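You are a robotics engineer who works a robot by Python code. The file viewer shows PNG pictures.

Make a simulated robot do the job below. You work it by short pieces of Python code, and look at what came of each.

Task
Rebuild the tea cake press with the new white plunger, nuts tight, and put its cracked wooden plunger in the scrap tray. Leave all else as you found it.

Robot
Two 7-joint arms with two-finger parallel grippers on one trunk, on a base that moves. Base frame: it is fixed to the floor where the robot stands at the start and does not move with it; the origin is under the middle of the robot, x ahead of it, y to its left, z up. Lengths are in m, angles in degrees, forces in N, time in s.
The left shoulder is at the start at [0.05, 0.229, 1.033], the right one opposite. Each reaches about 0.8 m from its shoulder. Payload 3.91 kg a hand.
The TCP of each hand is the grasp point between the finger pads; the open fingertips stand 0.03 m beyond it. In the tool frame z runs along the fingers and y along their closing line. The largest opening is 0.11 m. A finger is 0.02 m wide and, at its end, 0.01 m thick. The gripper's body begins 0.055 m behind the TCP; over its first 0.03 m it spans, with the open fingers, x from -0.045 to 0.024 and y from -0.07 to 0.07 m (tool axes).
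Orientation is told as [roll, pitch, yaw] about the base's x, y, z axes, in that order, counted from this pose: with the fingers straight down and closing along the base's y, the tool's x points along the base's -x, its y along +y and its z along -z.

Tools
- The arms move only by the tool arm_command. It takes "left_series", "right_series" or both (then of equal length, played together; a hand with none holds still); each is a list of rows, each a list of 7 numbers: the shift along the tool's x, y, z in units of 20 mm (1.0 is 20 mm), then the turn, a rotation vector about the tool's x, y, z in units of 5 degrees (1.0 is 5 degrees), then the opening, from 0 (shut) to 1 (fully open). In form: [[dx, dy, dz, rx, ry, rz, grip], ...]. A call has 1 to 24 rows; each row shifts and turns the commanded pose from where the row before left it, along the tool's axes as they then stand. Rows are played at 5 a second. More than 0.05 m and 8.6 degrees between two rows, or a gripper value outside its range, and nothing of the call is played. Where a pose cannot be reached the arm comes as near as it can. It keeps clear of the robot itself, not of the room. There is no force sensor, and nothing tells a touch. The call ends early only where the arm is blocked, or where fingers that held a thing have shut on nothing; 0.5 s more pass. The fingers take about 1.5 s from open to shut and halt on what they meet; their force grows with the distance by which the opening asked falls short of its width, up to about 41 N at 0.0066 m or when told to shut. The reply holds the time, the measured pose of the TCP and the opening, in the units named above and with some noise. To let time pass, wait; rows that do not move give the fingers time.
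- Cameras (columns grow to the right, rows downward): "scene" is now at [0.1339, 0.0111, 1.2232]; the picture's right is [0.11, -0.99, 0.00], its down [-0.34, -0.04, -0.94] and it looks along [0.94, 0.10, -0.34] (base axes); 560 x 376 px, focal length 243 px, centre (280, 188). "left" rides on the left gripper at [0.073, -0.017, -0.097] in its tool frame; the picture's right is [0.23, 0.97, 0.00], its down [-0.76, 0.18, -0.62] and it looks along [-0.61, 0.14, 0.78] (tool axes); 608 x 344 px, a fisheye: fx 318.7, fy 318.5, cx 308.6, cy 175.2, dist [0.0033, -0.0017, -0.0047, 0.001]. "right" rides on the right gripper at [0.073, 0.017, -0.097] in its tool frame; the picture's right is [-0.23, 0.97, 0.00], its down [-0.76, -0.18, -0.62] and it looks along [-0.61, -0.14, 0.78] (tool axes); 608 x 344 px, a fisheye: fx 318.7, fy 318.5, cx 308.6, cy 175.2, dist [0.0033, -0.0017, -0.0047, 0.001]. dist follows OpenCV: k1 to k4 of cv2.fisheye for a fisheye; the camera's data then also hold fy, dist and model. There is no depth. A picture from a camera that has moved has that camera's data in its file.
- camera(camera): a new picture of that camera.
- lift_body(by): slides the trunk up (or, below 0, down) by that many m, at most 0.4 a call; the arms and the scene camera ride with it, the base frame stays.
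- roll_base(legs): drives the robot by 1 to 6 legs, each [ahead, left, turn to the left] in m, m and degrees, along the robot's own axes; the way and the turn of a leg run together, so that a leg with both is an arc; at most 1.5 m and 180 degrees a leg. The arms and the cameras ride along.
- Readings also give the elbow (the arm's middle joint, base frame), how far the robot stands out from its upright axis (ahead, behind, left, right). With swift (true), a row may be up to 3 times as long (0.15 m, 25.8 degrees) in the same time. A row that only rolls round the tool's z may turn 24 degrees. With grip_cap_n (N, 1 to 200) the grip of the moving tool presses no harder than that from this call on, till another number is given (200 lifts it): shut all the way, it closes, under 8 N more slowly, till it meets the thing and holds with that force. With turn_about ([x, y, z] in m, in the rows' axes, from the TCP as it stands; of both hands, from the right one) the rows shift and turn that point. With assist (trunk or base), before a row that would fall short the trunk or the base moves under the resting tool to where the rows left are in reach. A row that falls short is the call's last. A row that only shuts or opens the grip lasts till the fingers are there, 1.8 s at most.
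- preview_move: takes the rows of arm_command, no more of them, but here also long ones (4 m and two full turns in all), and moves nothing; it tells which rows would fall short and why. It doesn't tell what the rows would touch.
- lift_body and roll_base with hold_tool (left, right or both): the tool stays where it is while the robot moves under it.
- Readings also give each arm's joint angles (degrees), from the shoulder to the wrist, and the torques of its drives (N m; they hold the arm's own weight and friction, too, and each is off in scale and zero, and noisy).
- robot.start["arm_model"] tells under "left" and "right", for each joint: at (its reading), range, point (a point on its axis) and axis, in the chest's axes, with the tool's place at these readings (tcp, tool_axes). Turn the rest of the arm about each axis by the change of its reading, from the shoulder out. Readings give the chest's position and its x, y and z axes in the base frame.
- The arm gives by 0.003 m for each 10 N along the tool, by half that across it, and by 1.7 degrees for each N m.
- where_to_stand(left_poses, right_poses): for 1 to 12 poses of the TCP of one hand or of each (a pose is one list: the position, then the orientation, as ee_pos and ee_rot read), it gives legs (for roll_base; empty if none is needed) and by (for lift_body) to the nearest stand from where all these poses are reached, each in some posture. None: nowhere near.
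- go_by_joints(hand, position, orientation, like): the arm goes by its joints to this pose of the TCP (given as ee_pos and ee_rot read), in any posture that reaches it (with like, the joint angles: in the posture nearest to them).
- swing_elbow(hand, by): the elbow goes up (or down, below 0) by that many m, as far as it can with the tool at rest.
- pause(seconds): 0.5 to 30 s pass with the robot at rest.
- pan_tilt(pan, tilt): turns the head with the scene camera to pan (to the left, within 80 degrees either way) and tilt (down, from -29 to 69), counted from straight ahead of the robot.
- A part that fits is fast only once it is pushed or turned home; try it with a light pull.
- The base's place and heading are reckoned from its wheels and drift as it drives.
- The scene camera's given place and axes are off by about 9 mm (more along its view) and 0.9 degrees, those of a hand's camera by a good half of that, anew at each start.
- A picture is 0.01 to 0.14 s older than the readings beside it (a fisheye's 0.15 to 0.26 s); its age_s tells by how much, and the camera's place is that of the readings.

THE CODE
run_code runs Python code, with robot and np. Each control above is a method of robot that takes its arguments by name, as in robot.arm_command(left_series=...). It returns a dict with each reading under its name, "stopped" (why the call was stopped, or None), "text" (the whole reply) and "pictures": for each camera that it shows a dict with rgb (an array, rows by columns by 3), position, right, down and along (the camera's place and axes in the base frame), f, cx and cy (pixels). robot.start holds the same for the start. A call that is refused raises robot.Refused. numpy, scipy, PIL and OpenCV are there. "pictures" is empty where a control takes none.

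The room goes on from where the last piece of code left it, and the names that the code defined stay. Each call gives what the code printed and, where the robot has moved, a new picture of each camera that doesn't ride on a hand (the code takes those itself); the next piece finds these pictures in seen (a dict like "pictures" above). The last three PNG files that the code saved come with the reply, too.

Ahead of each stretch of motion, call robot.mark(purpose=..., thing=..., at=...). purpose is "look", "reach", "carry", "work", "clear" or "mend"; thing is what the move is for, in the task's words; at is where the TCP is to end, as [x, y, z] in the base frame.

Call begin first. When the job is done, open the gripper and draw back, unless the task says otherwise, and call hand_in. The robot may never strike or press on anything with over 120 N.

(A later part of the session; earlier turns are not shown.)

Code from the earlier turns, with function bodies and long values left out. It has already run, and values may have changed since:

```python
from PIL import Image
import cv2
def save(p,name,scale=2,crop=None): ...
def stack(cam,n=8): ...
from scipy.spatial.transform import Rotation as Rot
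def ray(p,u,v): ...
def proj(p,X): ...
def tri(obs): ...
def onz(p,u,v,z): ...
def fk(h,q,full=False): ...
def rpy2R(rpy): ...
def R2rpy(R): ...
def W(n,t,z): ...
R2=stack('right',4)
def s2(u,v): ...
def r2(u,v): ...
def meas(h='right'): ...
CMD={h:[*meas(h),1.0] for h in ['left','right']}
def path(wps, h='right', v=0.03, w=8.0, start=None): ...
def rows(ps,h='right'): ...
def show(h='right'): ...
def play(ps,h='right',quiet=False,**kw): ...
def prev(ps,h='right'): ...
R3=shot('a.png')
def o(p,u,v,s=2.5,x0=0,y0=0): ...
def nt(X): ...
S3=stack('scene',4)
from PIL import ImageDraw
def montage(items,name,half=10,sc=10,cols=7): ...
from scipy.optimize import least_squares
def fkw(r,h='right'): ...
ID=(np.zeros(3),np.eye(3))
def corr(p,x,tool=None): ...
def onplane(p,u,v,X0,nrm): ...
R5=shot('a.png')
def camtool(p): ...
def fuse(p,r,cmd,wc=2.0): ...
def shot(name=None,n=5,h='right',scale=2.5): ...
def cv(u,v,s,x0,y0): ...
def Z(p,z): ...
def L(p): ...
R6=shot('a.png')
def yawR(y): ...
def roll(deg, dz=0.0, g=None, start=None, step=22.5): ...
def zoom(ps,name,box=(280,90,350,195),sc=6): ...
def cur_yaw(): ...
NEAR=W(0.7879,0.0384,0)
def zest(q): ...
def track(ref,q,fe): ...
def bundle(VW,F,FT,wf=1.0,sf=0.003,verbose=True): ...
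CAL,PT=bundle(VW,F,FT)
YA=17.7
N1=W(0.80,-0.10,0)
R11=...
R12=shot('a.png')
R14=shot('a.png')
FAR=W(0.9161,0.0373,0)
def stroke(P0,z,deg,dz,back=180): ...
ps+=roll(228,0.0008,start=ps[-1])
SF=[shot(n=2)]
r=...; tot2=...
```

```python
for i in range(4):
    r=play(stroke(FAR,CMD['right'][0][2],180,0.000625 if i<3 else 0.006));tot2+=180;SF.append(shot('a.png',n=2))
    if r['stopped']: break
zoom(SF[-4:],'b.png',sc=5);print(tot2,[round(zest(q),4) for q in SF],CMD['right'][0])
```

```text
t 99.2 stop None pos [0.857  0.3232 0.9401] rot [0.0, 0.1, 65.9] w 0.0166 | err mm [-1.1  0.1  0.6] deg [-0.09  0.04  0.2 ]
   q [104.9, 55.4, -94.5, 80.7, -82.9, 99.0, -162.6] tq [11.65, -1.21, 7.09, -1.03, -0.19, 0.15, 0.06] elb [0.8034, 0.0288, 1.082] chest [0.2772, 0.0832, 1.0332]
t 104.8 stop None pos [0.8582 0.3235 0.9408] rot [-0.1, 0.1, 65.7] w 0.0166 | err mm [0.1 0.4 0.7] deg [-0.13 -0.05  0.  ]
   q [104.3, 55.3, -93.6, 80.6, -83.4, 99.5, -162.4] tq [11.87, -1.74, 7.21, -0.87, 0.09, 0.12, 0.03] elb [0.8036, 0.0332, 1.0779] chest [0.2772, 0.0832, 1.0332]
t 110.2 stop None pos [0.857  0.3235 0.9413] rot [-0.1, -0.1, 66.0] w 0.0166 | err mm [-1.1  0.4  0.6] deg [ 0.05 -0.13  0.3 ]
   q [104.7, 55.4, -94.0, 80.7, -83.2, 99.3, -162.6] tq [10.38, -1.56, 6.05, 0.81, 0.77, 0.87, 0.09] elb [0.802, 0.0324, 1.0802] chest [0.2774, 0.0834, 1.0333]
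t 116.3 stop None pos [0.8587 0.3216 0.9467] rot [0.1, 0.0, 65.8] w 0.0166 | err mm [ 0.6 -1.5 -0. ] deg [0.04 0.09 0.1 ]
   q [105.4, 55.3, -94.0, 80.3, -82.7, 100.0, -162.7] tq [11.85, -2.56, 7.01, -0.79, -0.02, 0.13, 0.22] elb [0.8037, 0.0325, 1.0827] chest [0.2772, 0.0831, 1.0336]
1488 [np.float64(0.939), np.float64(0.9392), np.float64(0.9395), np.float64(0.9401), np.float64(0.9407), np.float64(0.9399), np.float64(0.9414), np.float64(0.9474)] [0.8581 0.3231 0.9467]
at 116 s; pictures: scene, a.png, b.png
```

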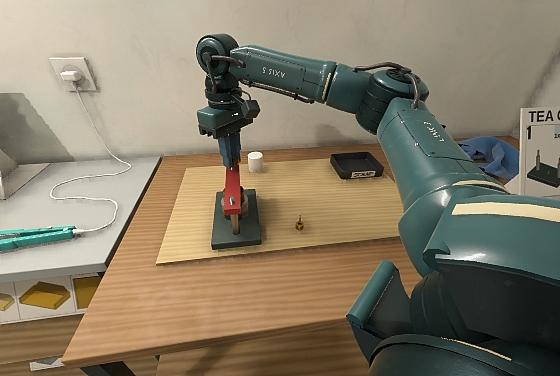

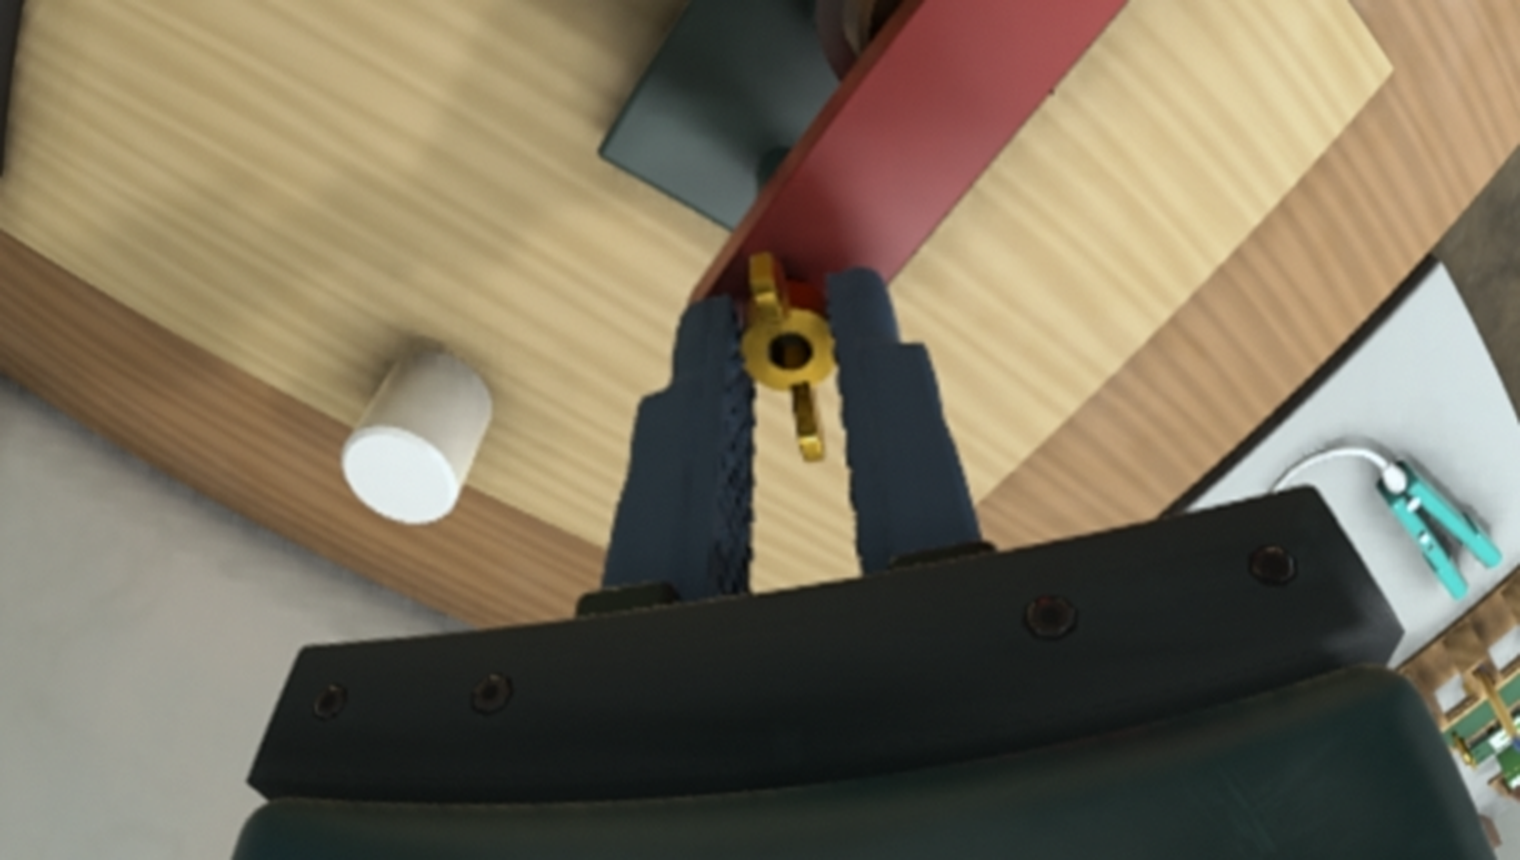

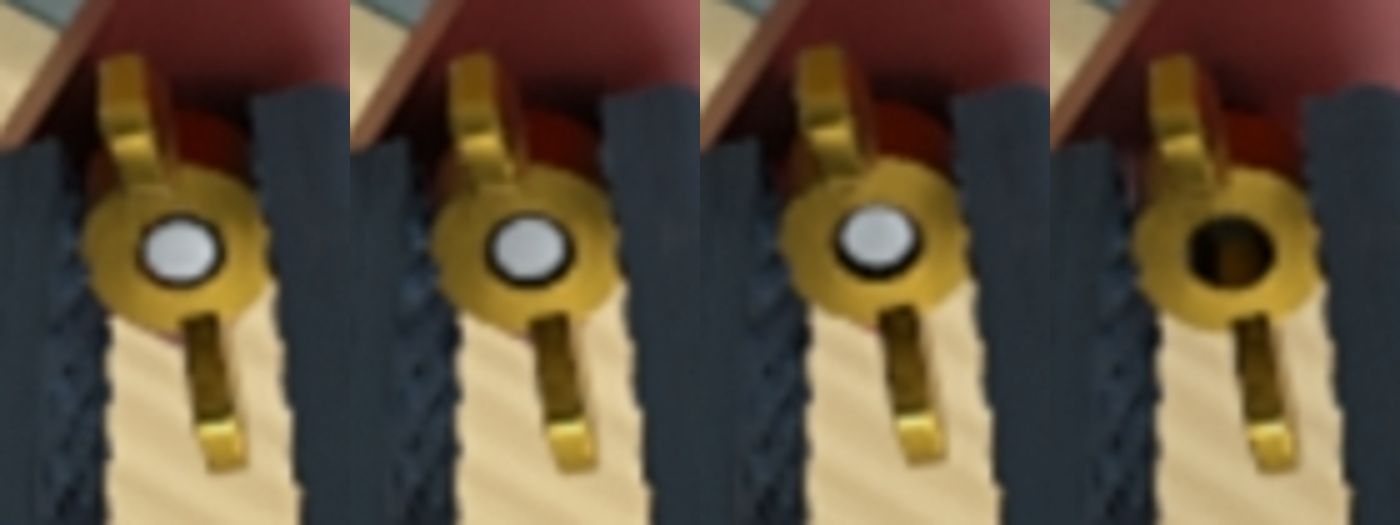

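```python
N2=W(0.88,-0.10,0)
robot.mark(purpose="carry",thing="far nut",at=L(Z(N2,0.84)))
p,R,g=CMD['right']
play(path([(Z(FAR,0.968),R,None,0.006),(W(0.893,-0.06,0.945),yawR(40),None),(Z(N2,0.88),yawR(YA),None),(Z(N2,0.848),yawR(YA),None,0.016),(Z(N2,0.8385),yawR(YA),None,0.0033)]))
R15=shot('a.png');print(zest(R15));zoom([R12,R15],'b.png',sc=7)
```

```text
t 119.8 stop None pos [0.8673 0.1793 0.8401] rot [-0.3, -0.2, 17.6] w 0.0166 | err mm [ 0.4 -2.1  1.6] deg [-0.23 -0.28 -0.1 ]
   q [96.3, 82.8, -97.4, 103.8, -89.7, 88.7, -119.0] tq [4.97, -0.32, 6.05, 0.76, 0.0, 0.02, 0.09] elb [0.7847, -0.1079, 1.0397] chest [0.277, 0.0831, 1.0337]
0.8408147507362314
at 120 s; pictures: scene, a.png, b.png
```

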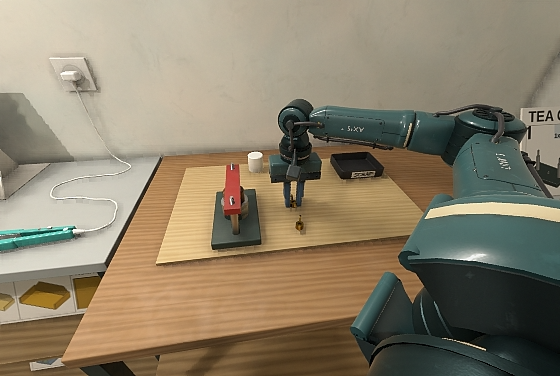

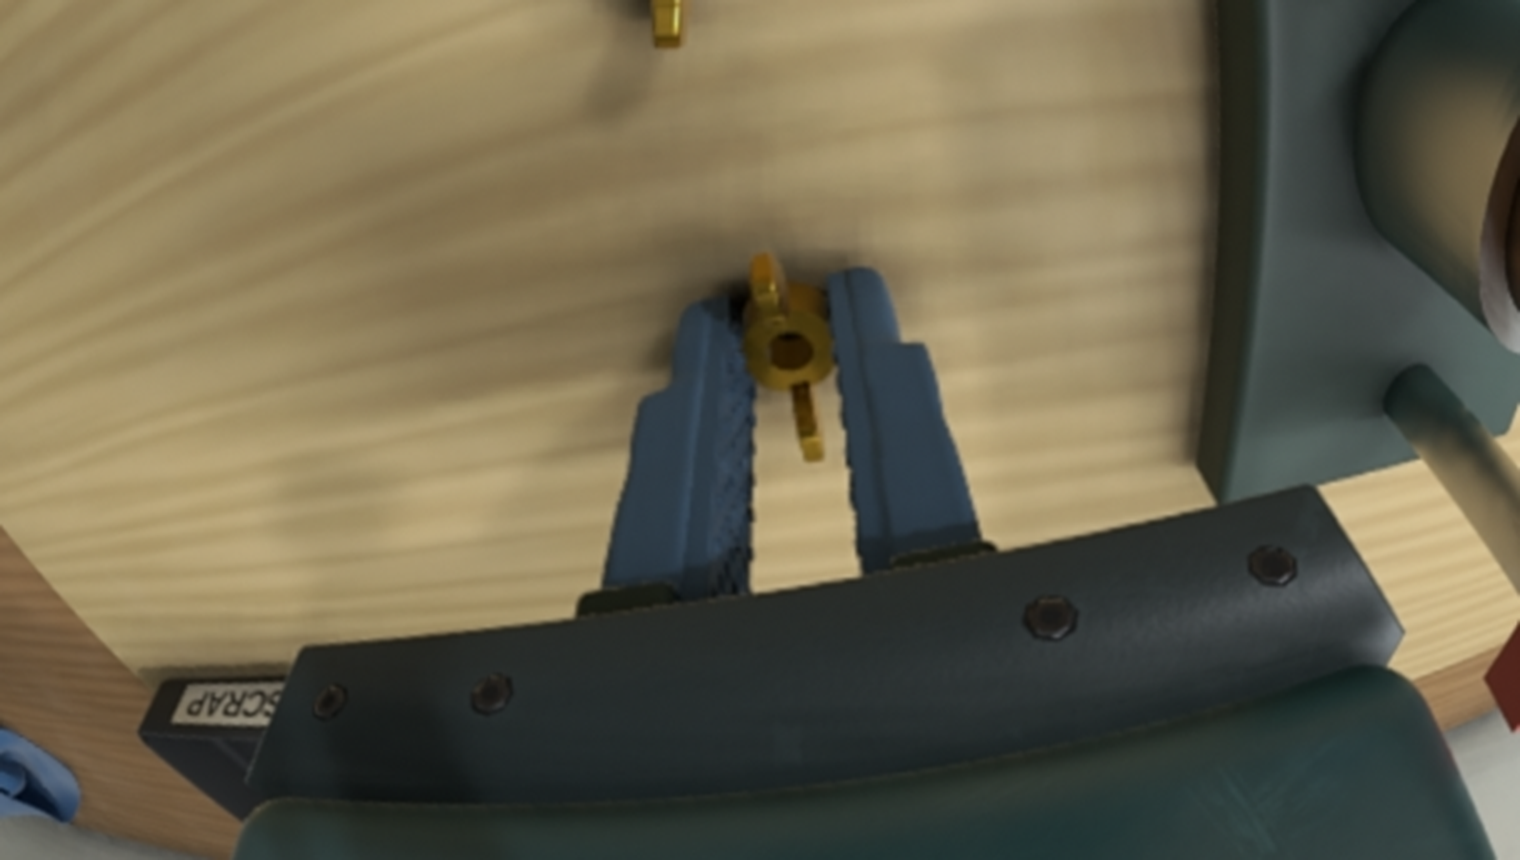

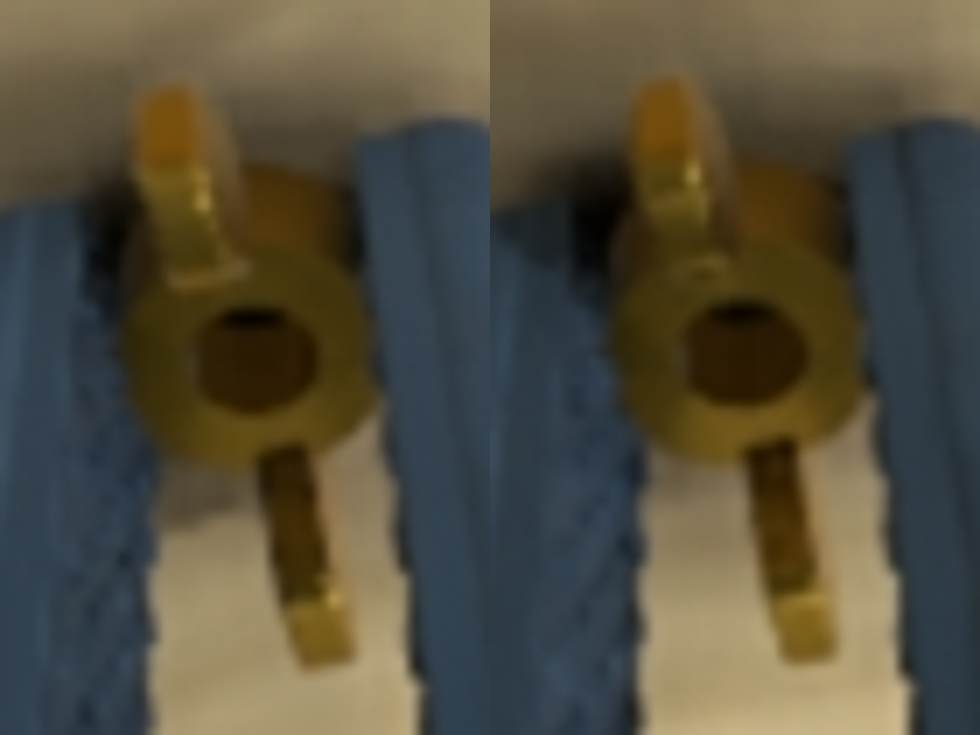

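```python
c14=corr(R14,CAL);AX=np.array([np.cos(np.radians(YA)),np.sin(np.radians(YA)),0]);AY=np.array([-AX[1],AX[0],0])
a=onz(*o(c14,687,257),0.9045);b=onz(*o(c14,842,226),0.9045);print(nt(a),nt(b))
print(nt(onplane(*o(c14,691,230),a,AX)),nt(onplane(*o(c14,834,196),b,AX)))
MID=(NEAR+FAR)/2;print(nt(MID))
robot.mark(purpose="clear",thing="far nut",at=L(Z(N2,0.88)))
play(path([(Z(N2,0.8395),yawR(YA),None),(Z(N2,0.8395),yawR(YA),0.048),(Z(N2,0.88),yawR(YA),None,0.021)]),quiet=True)
robot.mark(purpose="reach",thing="press bar",at=L(Z(MID,0.925)))
play(path([(W(0.873,-0.07,0.955),yawR(YA),None),(W(0.856,0.01,0.966),yawR(YA),None),(Z(MID,0.955),yawR(YA),None,0.016),(Z(MID,0.942),yawR(YA),None,0.013),(Z(MID,0.94),yawR(YA),None)]))
R16=shot('a.png');print(zest(R16))
```

```text
[0.9341 0.0519 0.9045] [0.9333 0.0226 0.9045]
[0.9341 0.0522 0.8917] [0.9333 0.0229 0.889 ]
[0.852  0.0379 0.    ]
t 124.6 stop None pos [0.7978 0.3022 0.9405] rot [-0.2, -0.2, 17.6] w 0.0476 | err mm [ 0.8 -1.3  0.5] deg [-0.13 -0.25 -0.1 ]
   q [105.8, 60.0, -93.6, 97.0, -81.0, 99.1, -102.4] tq [10.05, -1.3, 6.05, -0.54, -0.06, 0.01, 0.17] elb [0.807, 0.0057, 1.0783] chest [0.2761, 0.0843, 1.0326]
0.9403559684117562
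at 125 s; pictures: scene, a.png
```

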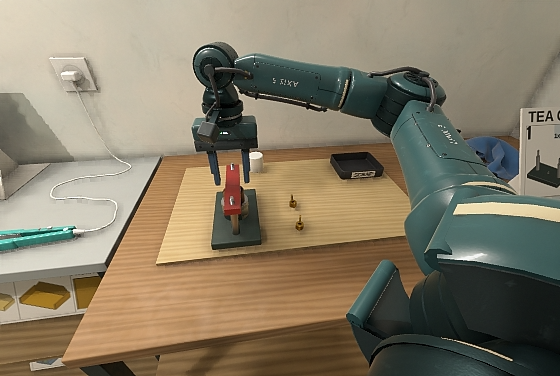

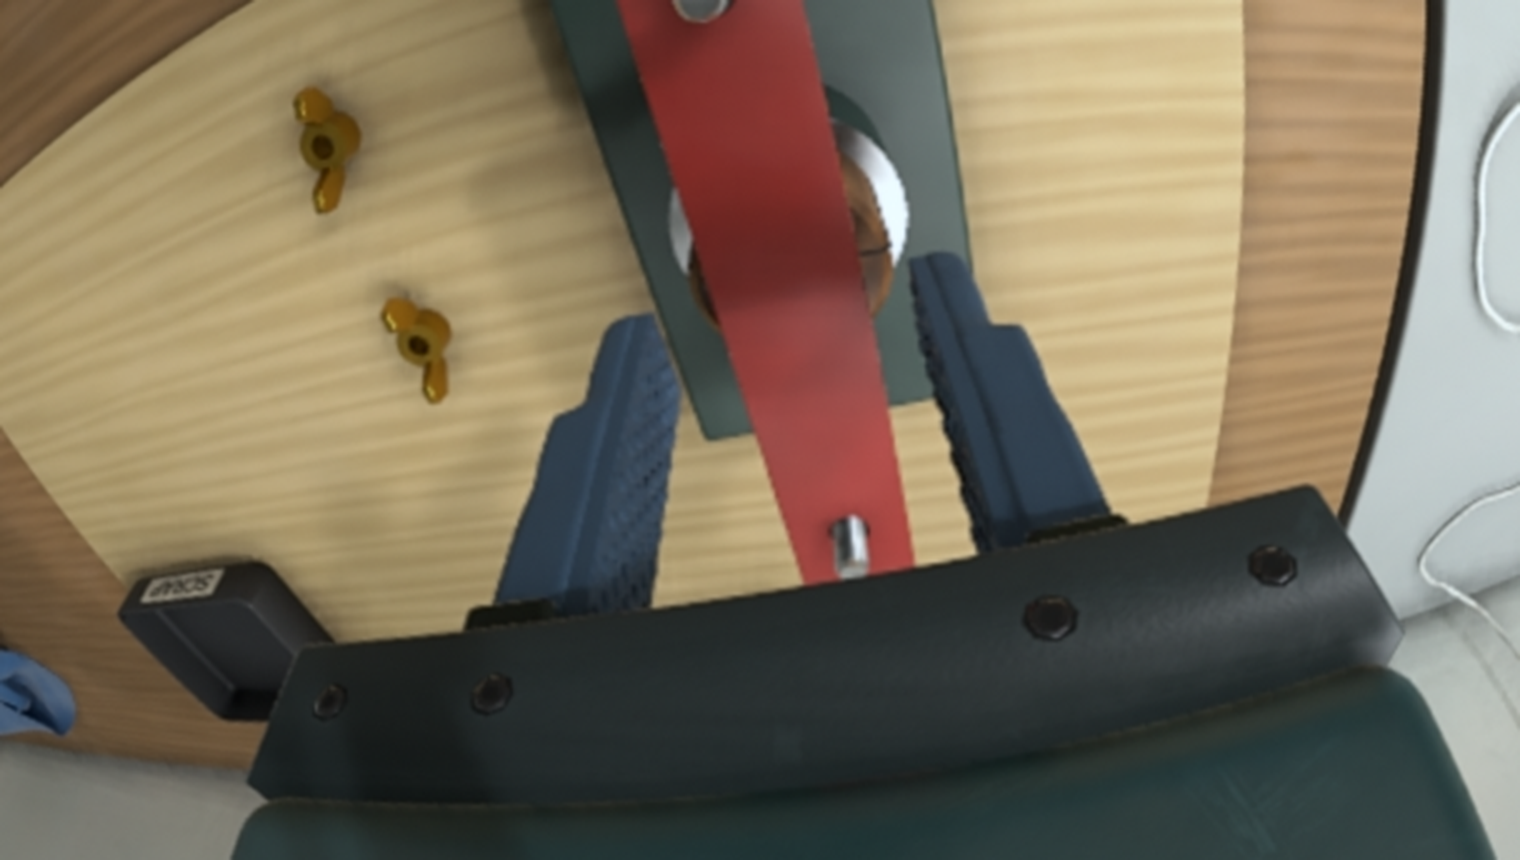

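```python
def redge(p,zt,xs):
    # edges of the red bar in the tool frame, at tool depth zt
    c=corr(p,CAL,ID);im=p['rgb'].astype(np.float32);red=(im[...,0]-im[...,1])/(im[...,0]+im[...,1]+1)
    ys=np.arange(-0.022,0.022,0.00005);out=[]
    for x in xs:
        uv=proj(c,np.c_[np.full_like(ys,x),ys,np.full_like(ys,zt)]).astype(np.float32)
        v=cv2.remap(im[...,0]-im[...,1],uv[None,:,0],uv[None,:,1],cv2.INTER_LINEAR)[0]
        gr=np.convolve(v,np.r_[np.ones(15),-np.ones(15)],'same');gr[:30]=0;gr[-30:]=0
        out.append((x,ys[np.argmax(gr)],ys[np.argmin(gr)]))
    out=np.array(out);m=(out[:,1]+out[:,2])/2;k=np.polyfit(out[:,0],m,1)
    print('bar centre y %.2f mm, slope %.2f deg, widths'%(k[1]*1000,np.degrees(k[0])),np.round((out[:,2]-out[:,1])*1000,1))
    return k
XS=[-0.07,-0.06,-0.05,-0.04,-0.015,0.04,0.045,0.05,0.055,0.06]
redge(R16,0.0358,XS)
c=corr(R16,CAL)
print('nuts',nt(onz(*o(c,322,147),0.819)),nt(onz(*o(c,418,345),0.819)))
print('tray bottom front',nt(onz(*o(c,135,575),0.808)),nt(onz(*o(c,265,558),0.808)))
for z in [0.826,0.83,0.834]: print('tray top',nt(onz(*o(c,116,612),z)),nt(onz(*o(c,250,594),z)),nt(onz(*o(c,222,721),z)))
print('scene tray',[nt(onz(S3,u,v,0.83)) for u,v in [(330,154),(368,152),(384,168),(340,172)]], 'white',nt(onz(*s2(603,103),0.857)))
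for z in [0.86,0.865,0.87]: print('ring',z,nt(onz(*o(c,669,220),z)),nt(onz(*o(c,909,210),z)),nt(onz(*o(c,835,121),z)))
print('plunger',nt(onz(*o(c,690,280),0.891)),nt(onz(*o(c,893,262),0.891)))
c=corr(SF[-1],CAL);print('white',[nt(onz(*o(c,u,v),0.857)) for u,v in [(342,460),(385,426),(459,485),(415,524)]])
print(tri([o(corr(SF[-1],CAL),400,475),o(corr(R2,CAL),169,523),o(corr(R3,CAL),1411,378)]))
```

```text
bar centre y 0.83 mm, slope -0.35 deg, widths [-8.4 29.5 29.8 29.6 30.2 30.1 30.  30.1 30.1 27. ]
nuts [ 0.8003 -0.099   0.819 ] [ 0.8782 -0.1001  0.819 ]
tray bottom front [ 0.9673 -0.3865  0.808 ] [ 0.9711 -0.2631  0.808 ]
tray top [ 0.9787 -0.4081  0.826 ] [ 0.9779 -0.2703  0.826 ] [ 1.0937 -0.414   0.826 ]
tray top [ 0.9749 -0.3996  0.83  ] [ 0.9742 -0.2643  0.83  ] [ 1.0878 -0.4053  0.83  ]
tray top [ 0.9711 -0.3911  0.834 ] [ 0.9704 -0.2583  0.834 ] [ 1.0819 -0.3967  0.834 ]
scene tray [array([ 1.0936, -0.2715,  0.83  ]), array([ 1.0889, -0.4011,  0.83  ]), array([ 0.9825, -0.4018,  0.83  ]), array([ 0.9799, -0.2645,  0.83  ])] white [ 1.0719 -0.0255  0.857 ]
ring 0.86 [0.8438 0.0101 0.86  ] [0.8552 0.0682 0.86  ] [0.8288 0.055  0.86  ]
ring 0.865 [0.8419 0.0113 0.865 ] [0.853  0.0678 0.865 ] [0.8274 0.055  0.865 ]
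ring 0.87 [0.84   0.0125 0.87  ] [0.8508 0.0674 0.87  ] [0.8259 0.0549 0.87  ]
plunger [0.8466 0.0176 0.891 ] [0.8526 0.0604 0.891 ]
white [array([ 1.0721, -0.0429,  0.857 ]), array([ 1.047 , -0.0324,  0.857 ]), array([ 1.0566, -0.0009,  0.857 ]), array([ 1.0859, -0.0091,  0.857 ])]
(array([1.006 , 0.3118, 0.8664]), [0.0016, 0.0028, 0.0022])
at 125 s; pictures: none, as the robot has not moved
```

```python
YA=17.9;MID=W(0.852,0.038,0)
play(path([(Z(MID,0.9245),yawR(YA),0.044,0.0055),(Z(MID,0.9245),yawR(YA),0.0)]))
R17=shot('a.png');print(zest(R17));redge(R17,0.0205,XS[1:-1])
robot.mark(purpose="carry",thing="press bar",at=L(W(0.852,0.145,0.8415)))
play(path([(Z(MID,0.933),yawR(YA),None,0.003)]))
R18=shot('b.png');print(zest(R18))
```

```text
t 126.3 stop None pos [0.7975 0.3031 0.9237] rot [-0.1, -0.2, 18.2] w 0.0294 | err mm [ 0.5 -0.5 -0.8] deg [-0.03 -0.22  0.3 ]
   q [104.1, 60.5, -94.0, 97.8, -82.1, 97.3, -102.8] tq [9.61, -1.68, 6.58, -1.17, -0.18, -0.05, 0.11] elb [0.8031, 0.0042, 1.0748] chest [0.2761, 0.0843, 1.0326]
0.9238503576791257
bar centre y 1.38 mm, slope -2.18 deg, widths [11.5 30.1 30.3 30.2 30.2 30.2 30.2 30.2]
t 127.4 stop None pos [0.799  0.3018 0.933 ] rot [-0.1, -0.2, 18.2] w 0.0294 | err mm [ 2.  -1.8  0. ] deg [-0.03 -0.22  0.3 ]
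   q [104.8, 60.2, -93.5, 97.5, -81.6, 98.4, -102.7] tq [11.43, -2.65, 7.41, -0.57, 0.12, 0.11, 0.09] elb [0.8021, 0.0071, 1.0776] chest [0.2763, 0.0844, 1.0326]
0.9326108908145738
at 127 s; pictures: scene, a.png, b.png
```

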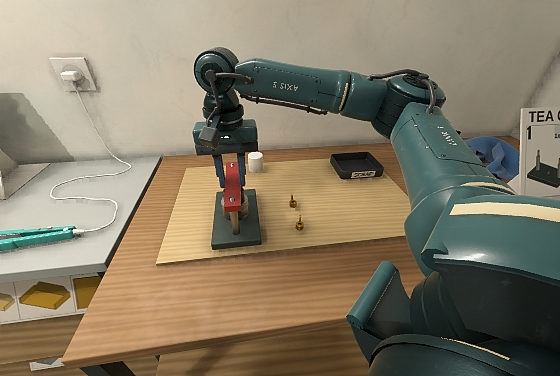

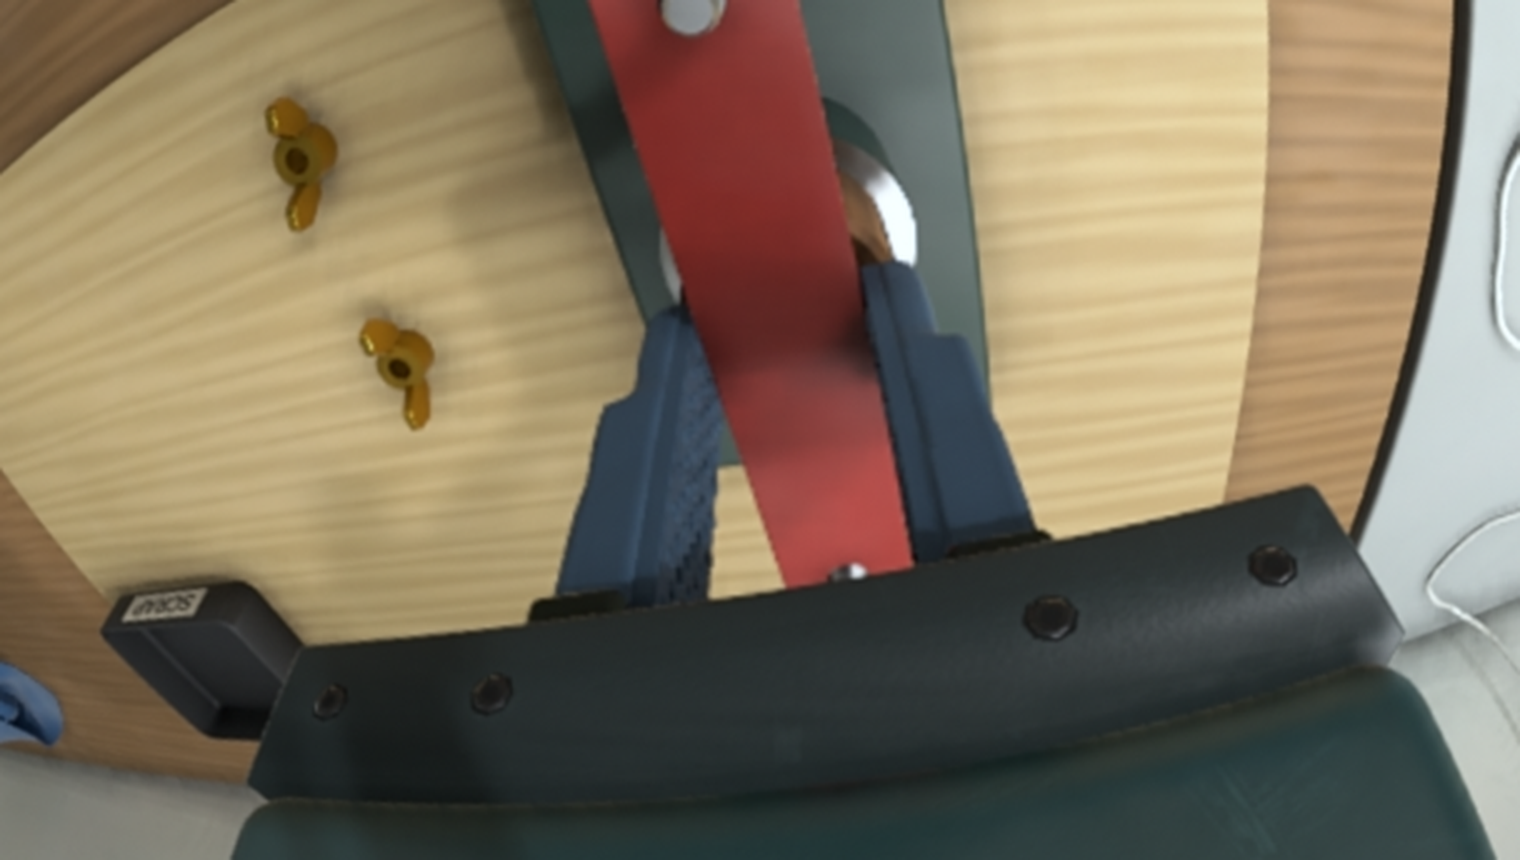

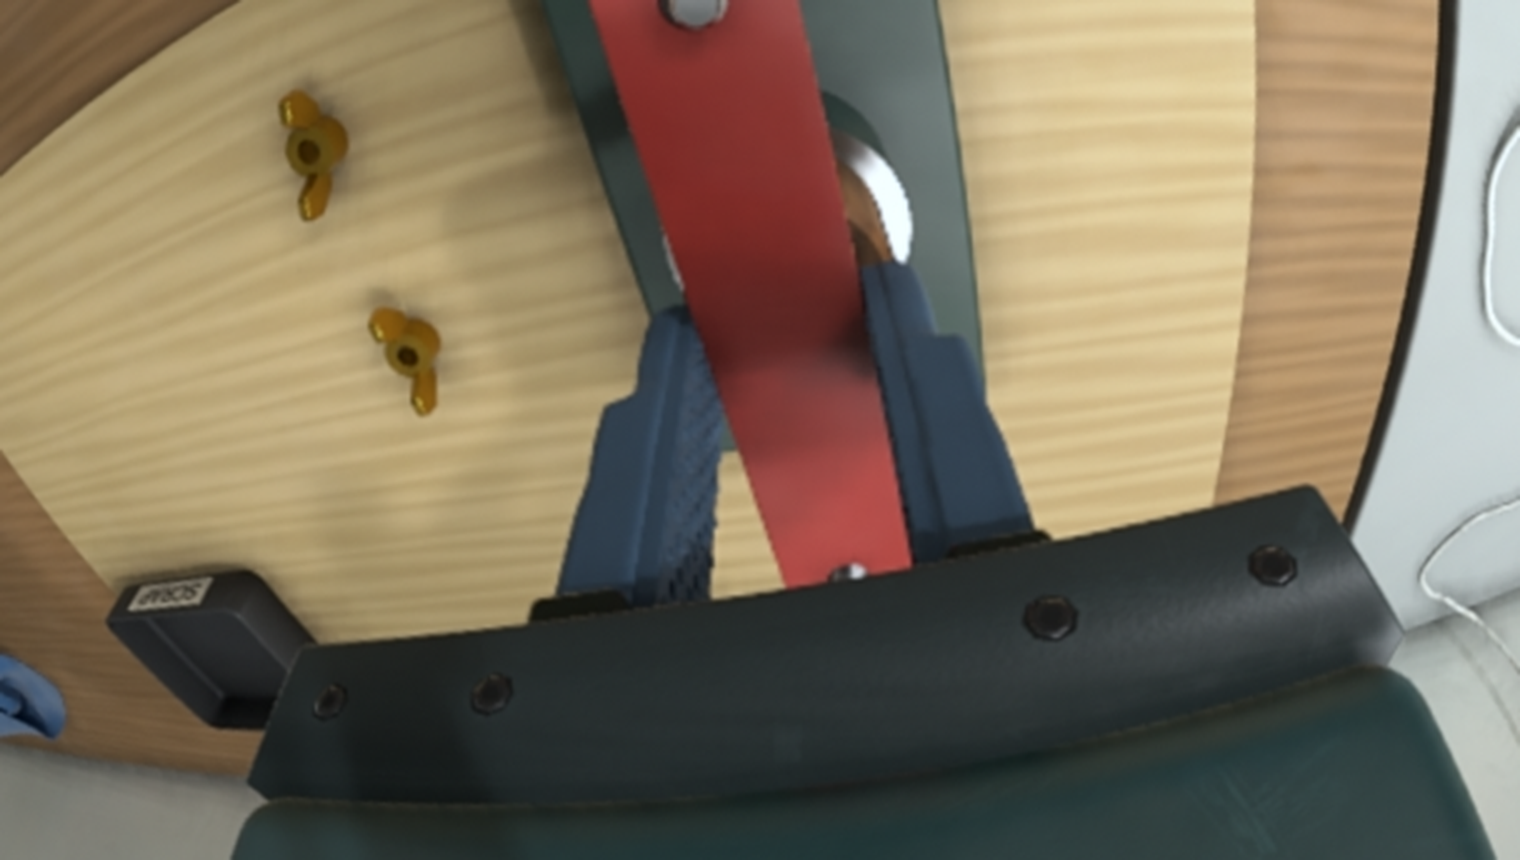

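```python
r=play(path([(Z(MID,0.947),yawR(YA),None,0.004),(Z(MID,0.948),yawR(YA),None)]))
R19=shot('a.png');print(zest(R19))
B1=W(0.852,0.147,0)
if 0.948-zest(R19)<0.003:
    play(path([(Z(MID,0.956),yawR(YA),None,0.004),(Z(MID,0.97),yawR(YA),None,0.007),(W(0.852,0.11,0.965),yawR(YA),None),(Z(B1,0.93),yawR(YA),None),(Z(B1,0.852),yawR(YA),None,0.022),(Z(B1,0.8395),yawR(YA),None,0.0032)]))
    R20=shot('b.png');print(zest(R20))
```

```text
t 128.6 stop None pos [0.7972 0.3021 0.9469] rot [-0.1, -0.1, 18.2] w 0.0294 | err mm [ 0.2 -1.5 -1.1] deg [-0.06 -0.13  0.3 ]
   q [106.0, 59.7, -92.5, 96.6, -80.7, 100.3, -102.9] tq [11.31, -1.96, 7.14, -0.6, 0.07, 0.09, 0.12] elb [0.806, 0.0065, 1.0802] chest [0.2761, 0.0844, 1.0326]
0.94746585295234
t 132.2 stop None pos [0.7609 0.4061 0.8421] rot [-0.1, -0.1, 18.2] w 0.0294 | err mm [-1.9 -1.   2.6] deg [-0.06 -0.13  0.3 ]
   q [96.2, 41.8, -99.2, 83.8, -84.9, 85.6, -99.0] tq [11.65, -0.87, 5.83, -0.67, -0.13, -0.05, 0.1] elb [0.7881, 0.1073, 1.0501] chest [0.2765, 0.0836, 1.0304]
0.8417523003595166
at 132 s; pictures: scene, a.png, b.png
```

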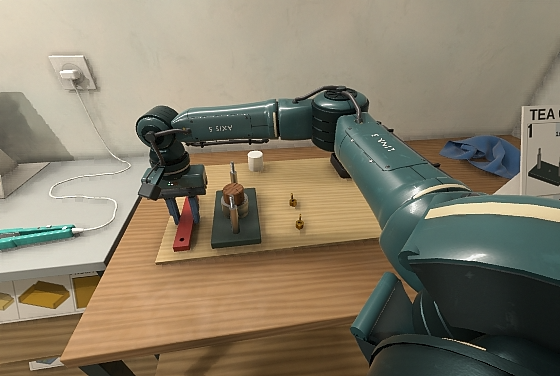

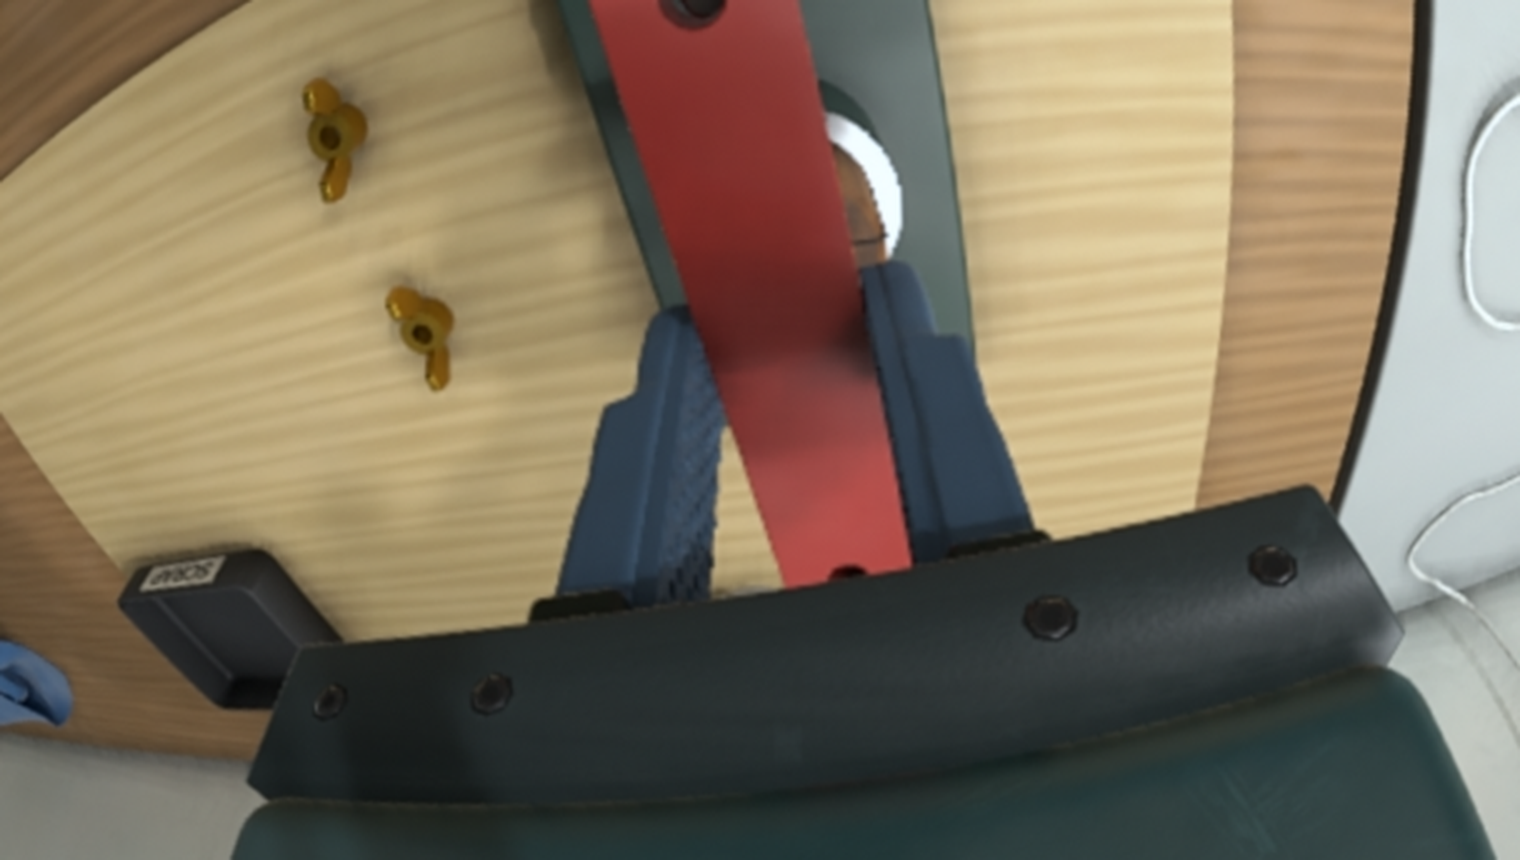

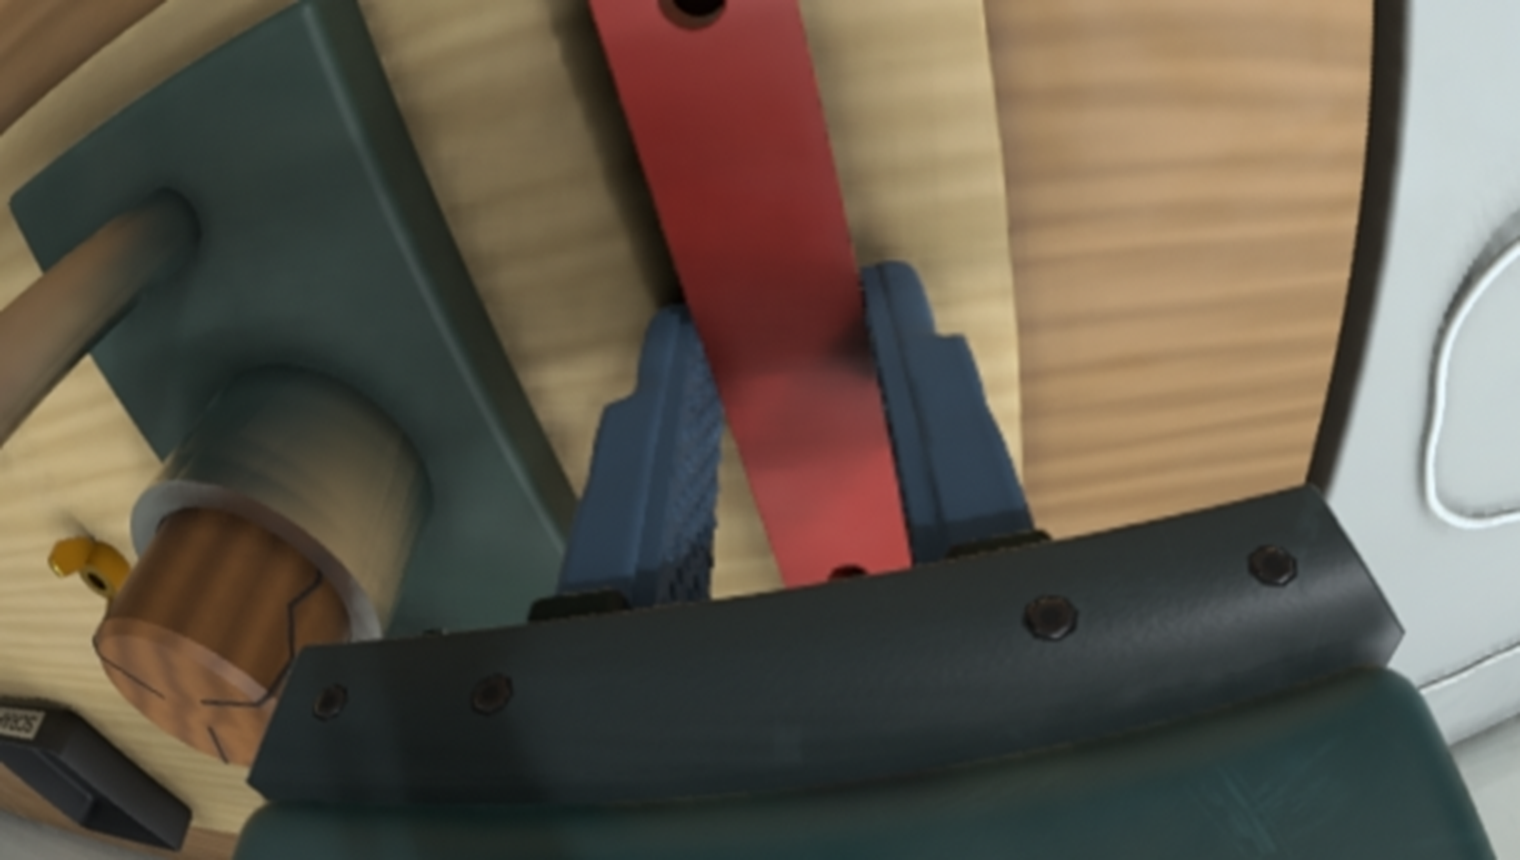

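```python
def circ(C,r,n=90):
    a=np.linspace(0,2*np.pi,n,endpoint=False);return np.array(C)+r*np.c_[np.cos(a),np.sin(a),0*a]
def overlay(p,sets,name,box=None,sc=2.5,c=None):
    c=c or corr(p,CAL);box=box or (0,0,608,344)
    im=Image.fromarray(p['rgb']).crop(box);im=im.resize((int(im.width*sc),int(im.height*sc)),Image.BICUBIC);d=ImageDraw.Draw(im)
    for X,col in zip(sets,['lime','cyan','magenta','yellow','red','blue']*3):
        for u,v in (proj(c,X)+.5-box[:2])*sc: d.ellipse([u-1,v-1,u+1,v+1],fill=col)
    im.save(name)
def fitcirc(obs,x0,fix={}):
    def res(x):
        return np.r_[[np.hypot(*(onz(c,u,v,x[2])[:2]-x[:2]))-x[3] for c,u,v in obs],[(x[k]-v)*3 for k,v in fix.items()]]
    s=least_squares(res,x0,x_scale=0.001);return s.x,np.abs(s.fun).max()
c20=corr(R20,CAL);c16=corr(R16,CAL)
ob=[o(c20,*uv) for uv in [(131,525),(145,492),(190,480),(250,498),(310,540),(360,595),(381,635)]]+[o(c16,*uv) for uv in [(669,220),(909,210),(835,121),(880,147),(900,248),(680,262)]]
x,e=fitcirc(ob,[*MID[:2],0.86,0.03]);print(nt(x[:3]),x[3],e);RING=x
overlay(R20,[circ(Z(MID,RING[2]),RING[3]),circ(Z(MID,0.8255),RING[3]),circ(Z(MID,RING[2]),0.0225),circ(Z(MID,0.891),0.0215)],'a.png',(20,130,200,330),5)
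```

```text
[0.8517 0.0385 0.861 ] 0.02897291976096394 0.0009567311610830694
at 132 s; pictures: a.png
```

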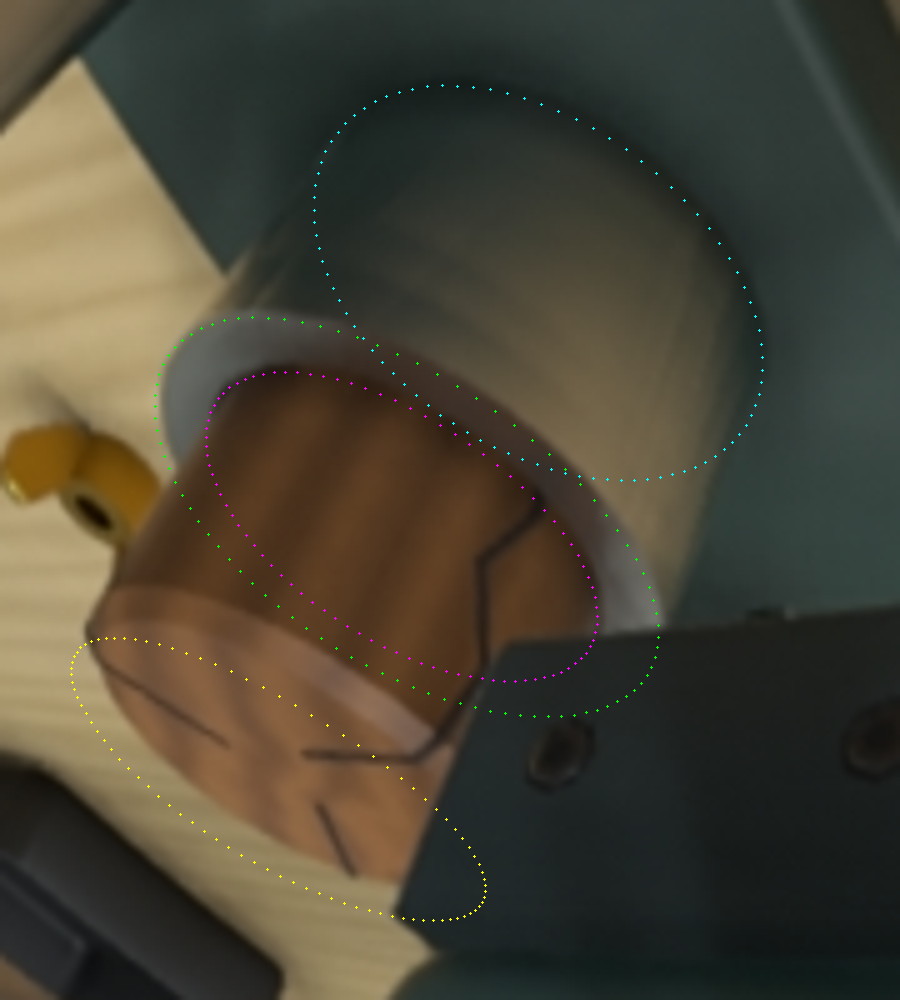

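```python
RT=rpy2R([0,-12,YA]);OFF=-0.020*RT[:,2]
def PG(P,z): return Z(P,z)+OFF
robot.mark(purpose="clear",thing="press bar",at=L(Z(B1,0.88)))
play(path([(Z(B1,0.8395),yawR(YA),0.046),(Z(B1,0.88),yawR(YA),None,0.021)]),quiet=True)
robot.mark(purpose="reach",thing="cracked wooden plunger",at=L(PG(MID,0.877)))
play(path([(W(0.85,0.125,0.945),[0,-4,YA],0.06),(W(0.848,0.06,0.96),RT,0.064),(PG(MID,0.92),RT,None,0.02),(PG(MID,0.882),RT,None,0.013),(PG(MID,0.877),RT,None,0.0025)]))
R21=shot();print(zest(R21))
overlay(R21,[circ(Z(MID,0.861),0.029),circ(Z(MID,0.8885),0.0205)],'a.png',(220,40,420,220),6)
```

```text
t 136.7 stop None pos [0.7929 0.3025 0.8971] rot [-0.2, -11.8, 17.9] w 0.0642 | err mm [-0.1  0.2  0.5] deg [-0.25  0.13 -0.04]
   q [104.6, 62.5, -98.8, 108.7, -94.1, 91.1, -94.6] tq [9.17, -1.89, 6.61, -0.58, -0.33, -0.03, 0.16] elb [0.8054, -0.0085, 1.0712] chest [0.2774, 0.0831, 1.0318]
0.8968476345287726
at 137 s; pictures: scene, a.png
```

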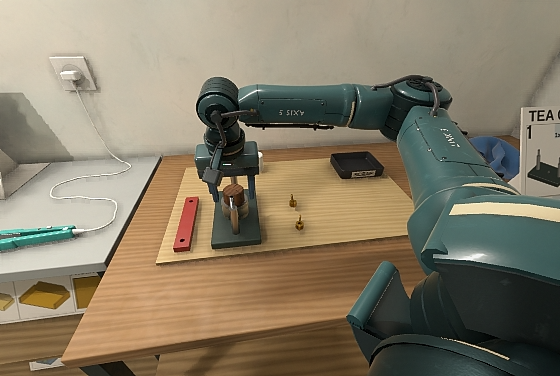

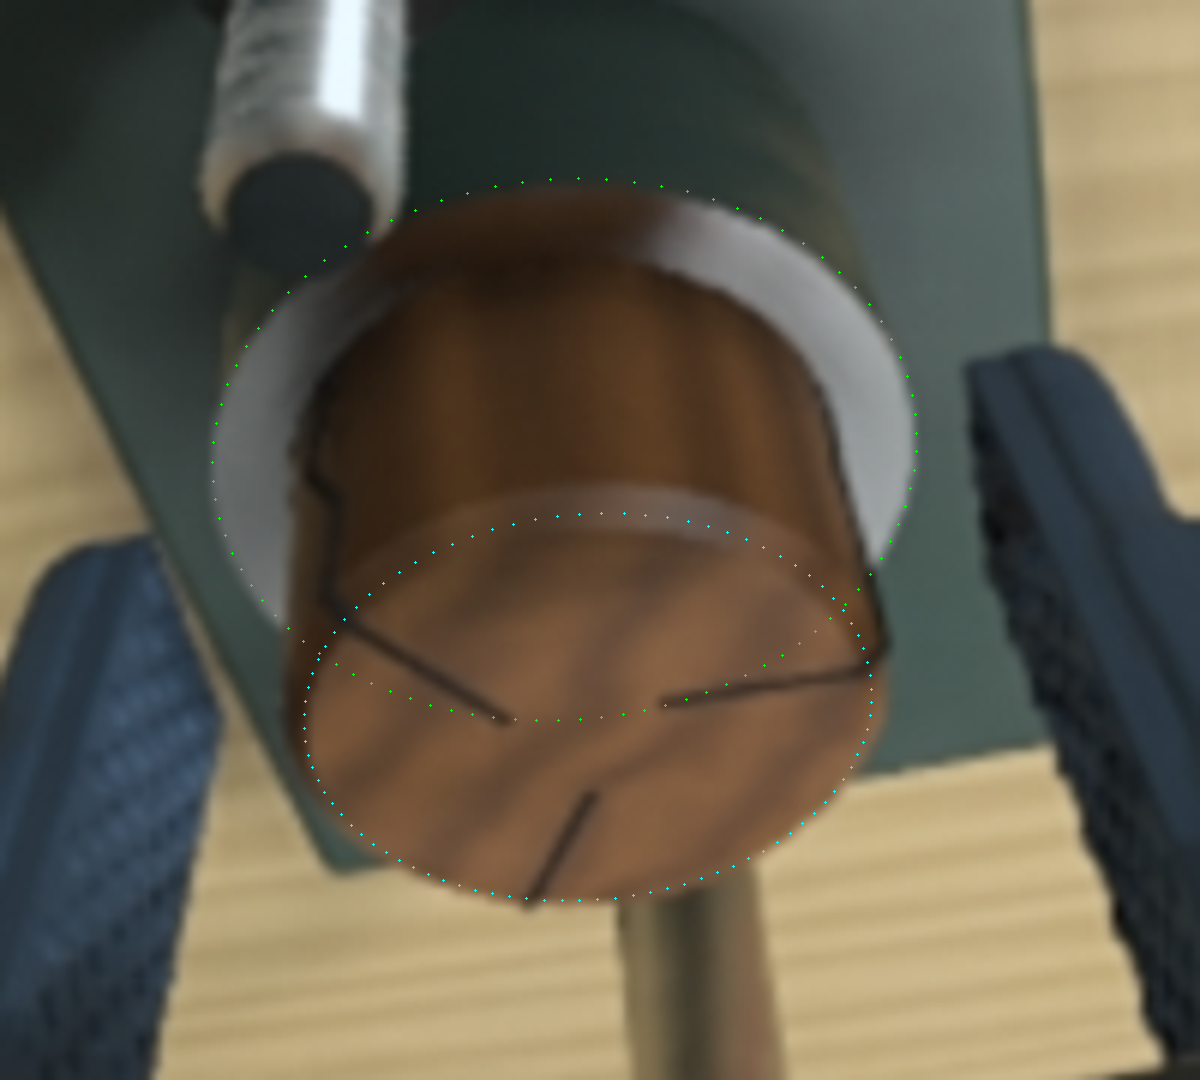

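```python
play(path([(PG(MID,0.877),RT,0.0)]))
R22=shot('a.png')
TRAY=W(1.028,-0.330,0)
robot.mark(purpose="carry",thing="cracked wooden plunger",at=L(PG(TRAY,0.85)))
play(path([(PG(MID,0.888),RT,None,0.0028)]))
R23=shot();print(zest(R22),zest(R23))
overlay(R23,[circ(Z(MID,0.861),0.029),circ(Z(MID,0.8885+0.011),0.0205)],'b.png',(220,40,420,220),6)
```

```text
t 137.9 stop None pos [0.7929 0.3025 0.897 ] rot [-0.2, -11.8, 17.9] w 0.0432 | err mm [-0.1  0.2  0.4] deg [-0.25  0.13 -0.04]
   q [104.6, 62.5, -98.8, 108.7, -94.1, 91.1, -94.6] tq [9.49, -1.55, 6.28, -0.48, -0.26, 0.0, 0.12] elb [0.8054, -0.0085, 1.0712] chest [0.2774, 0.0831, 1.0318]
t 139.0 stop None pos [0.7935 0.3008 0.9057] rot [-0.1, -11.6, 17.8] w 0.0432 | err mm [ 0.5 -1.5 -1.9] deg [-0.22  0.35 -0.12]
   q [105.5, 62.6, -98.1, 108.3, -93.2, 92.3, -95.2] tq [9.91, -0.73, 6.33, -0.83, -0.32, 0.07, 0.15] elb [0.8063, -0.007, 1.0744] chest [0.2773, 0.0831, 1.0318]
0.8967954162058451 0.9061457128983521
at 139 s; pictures: scene, a.png, b.png
```

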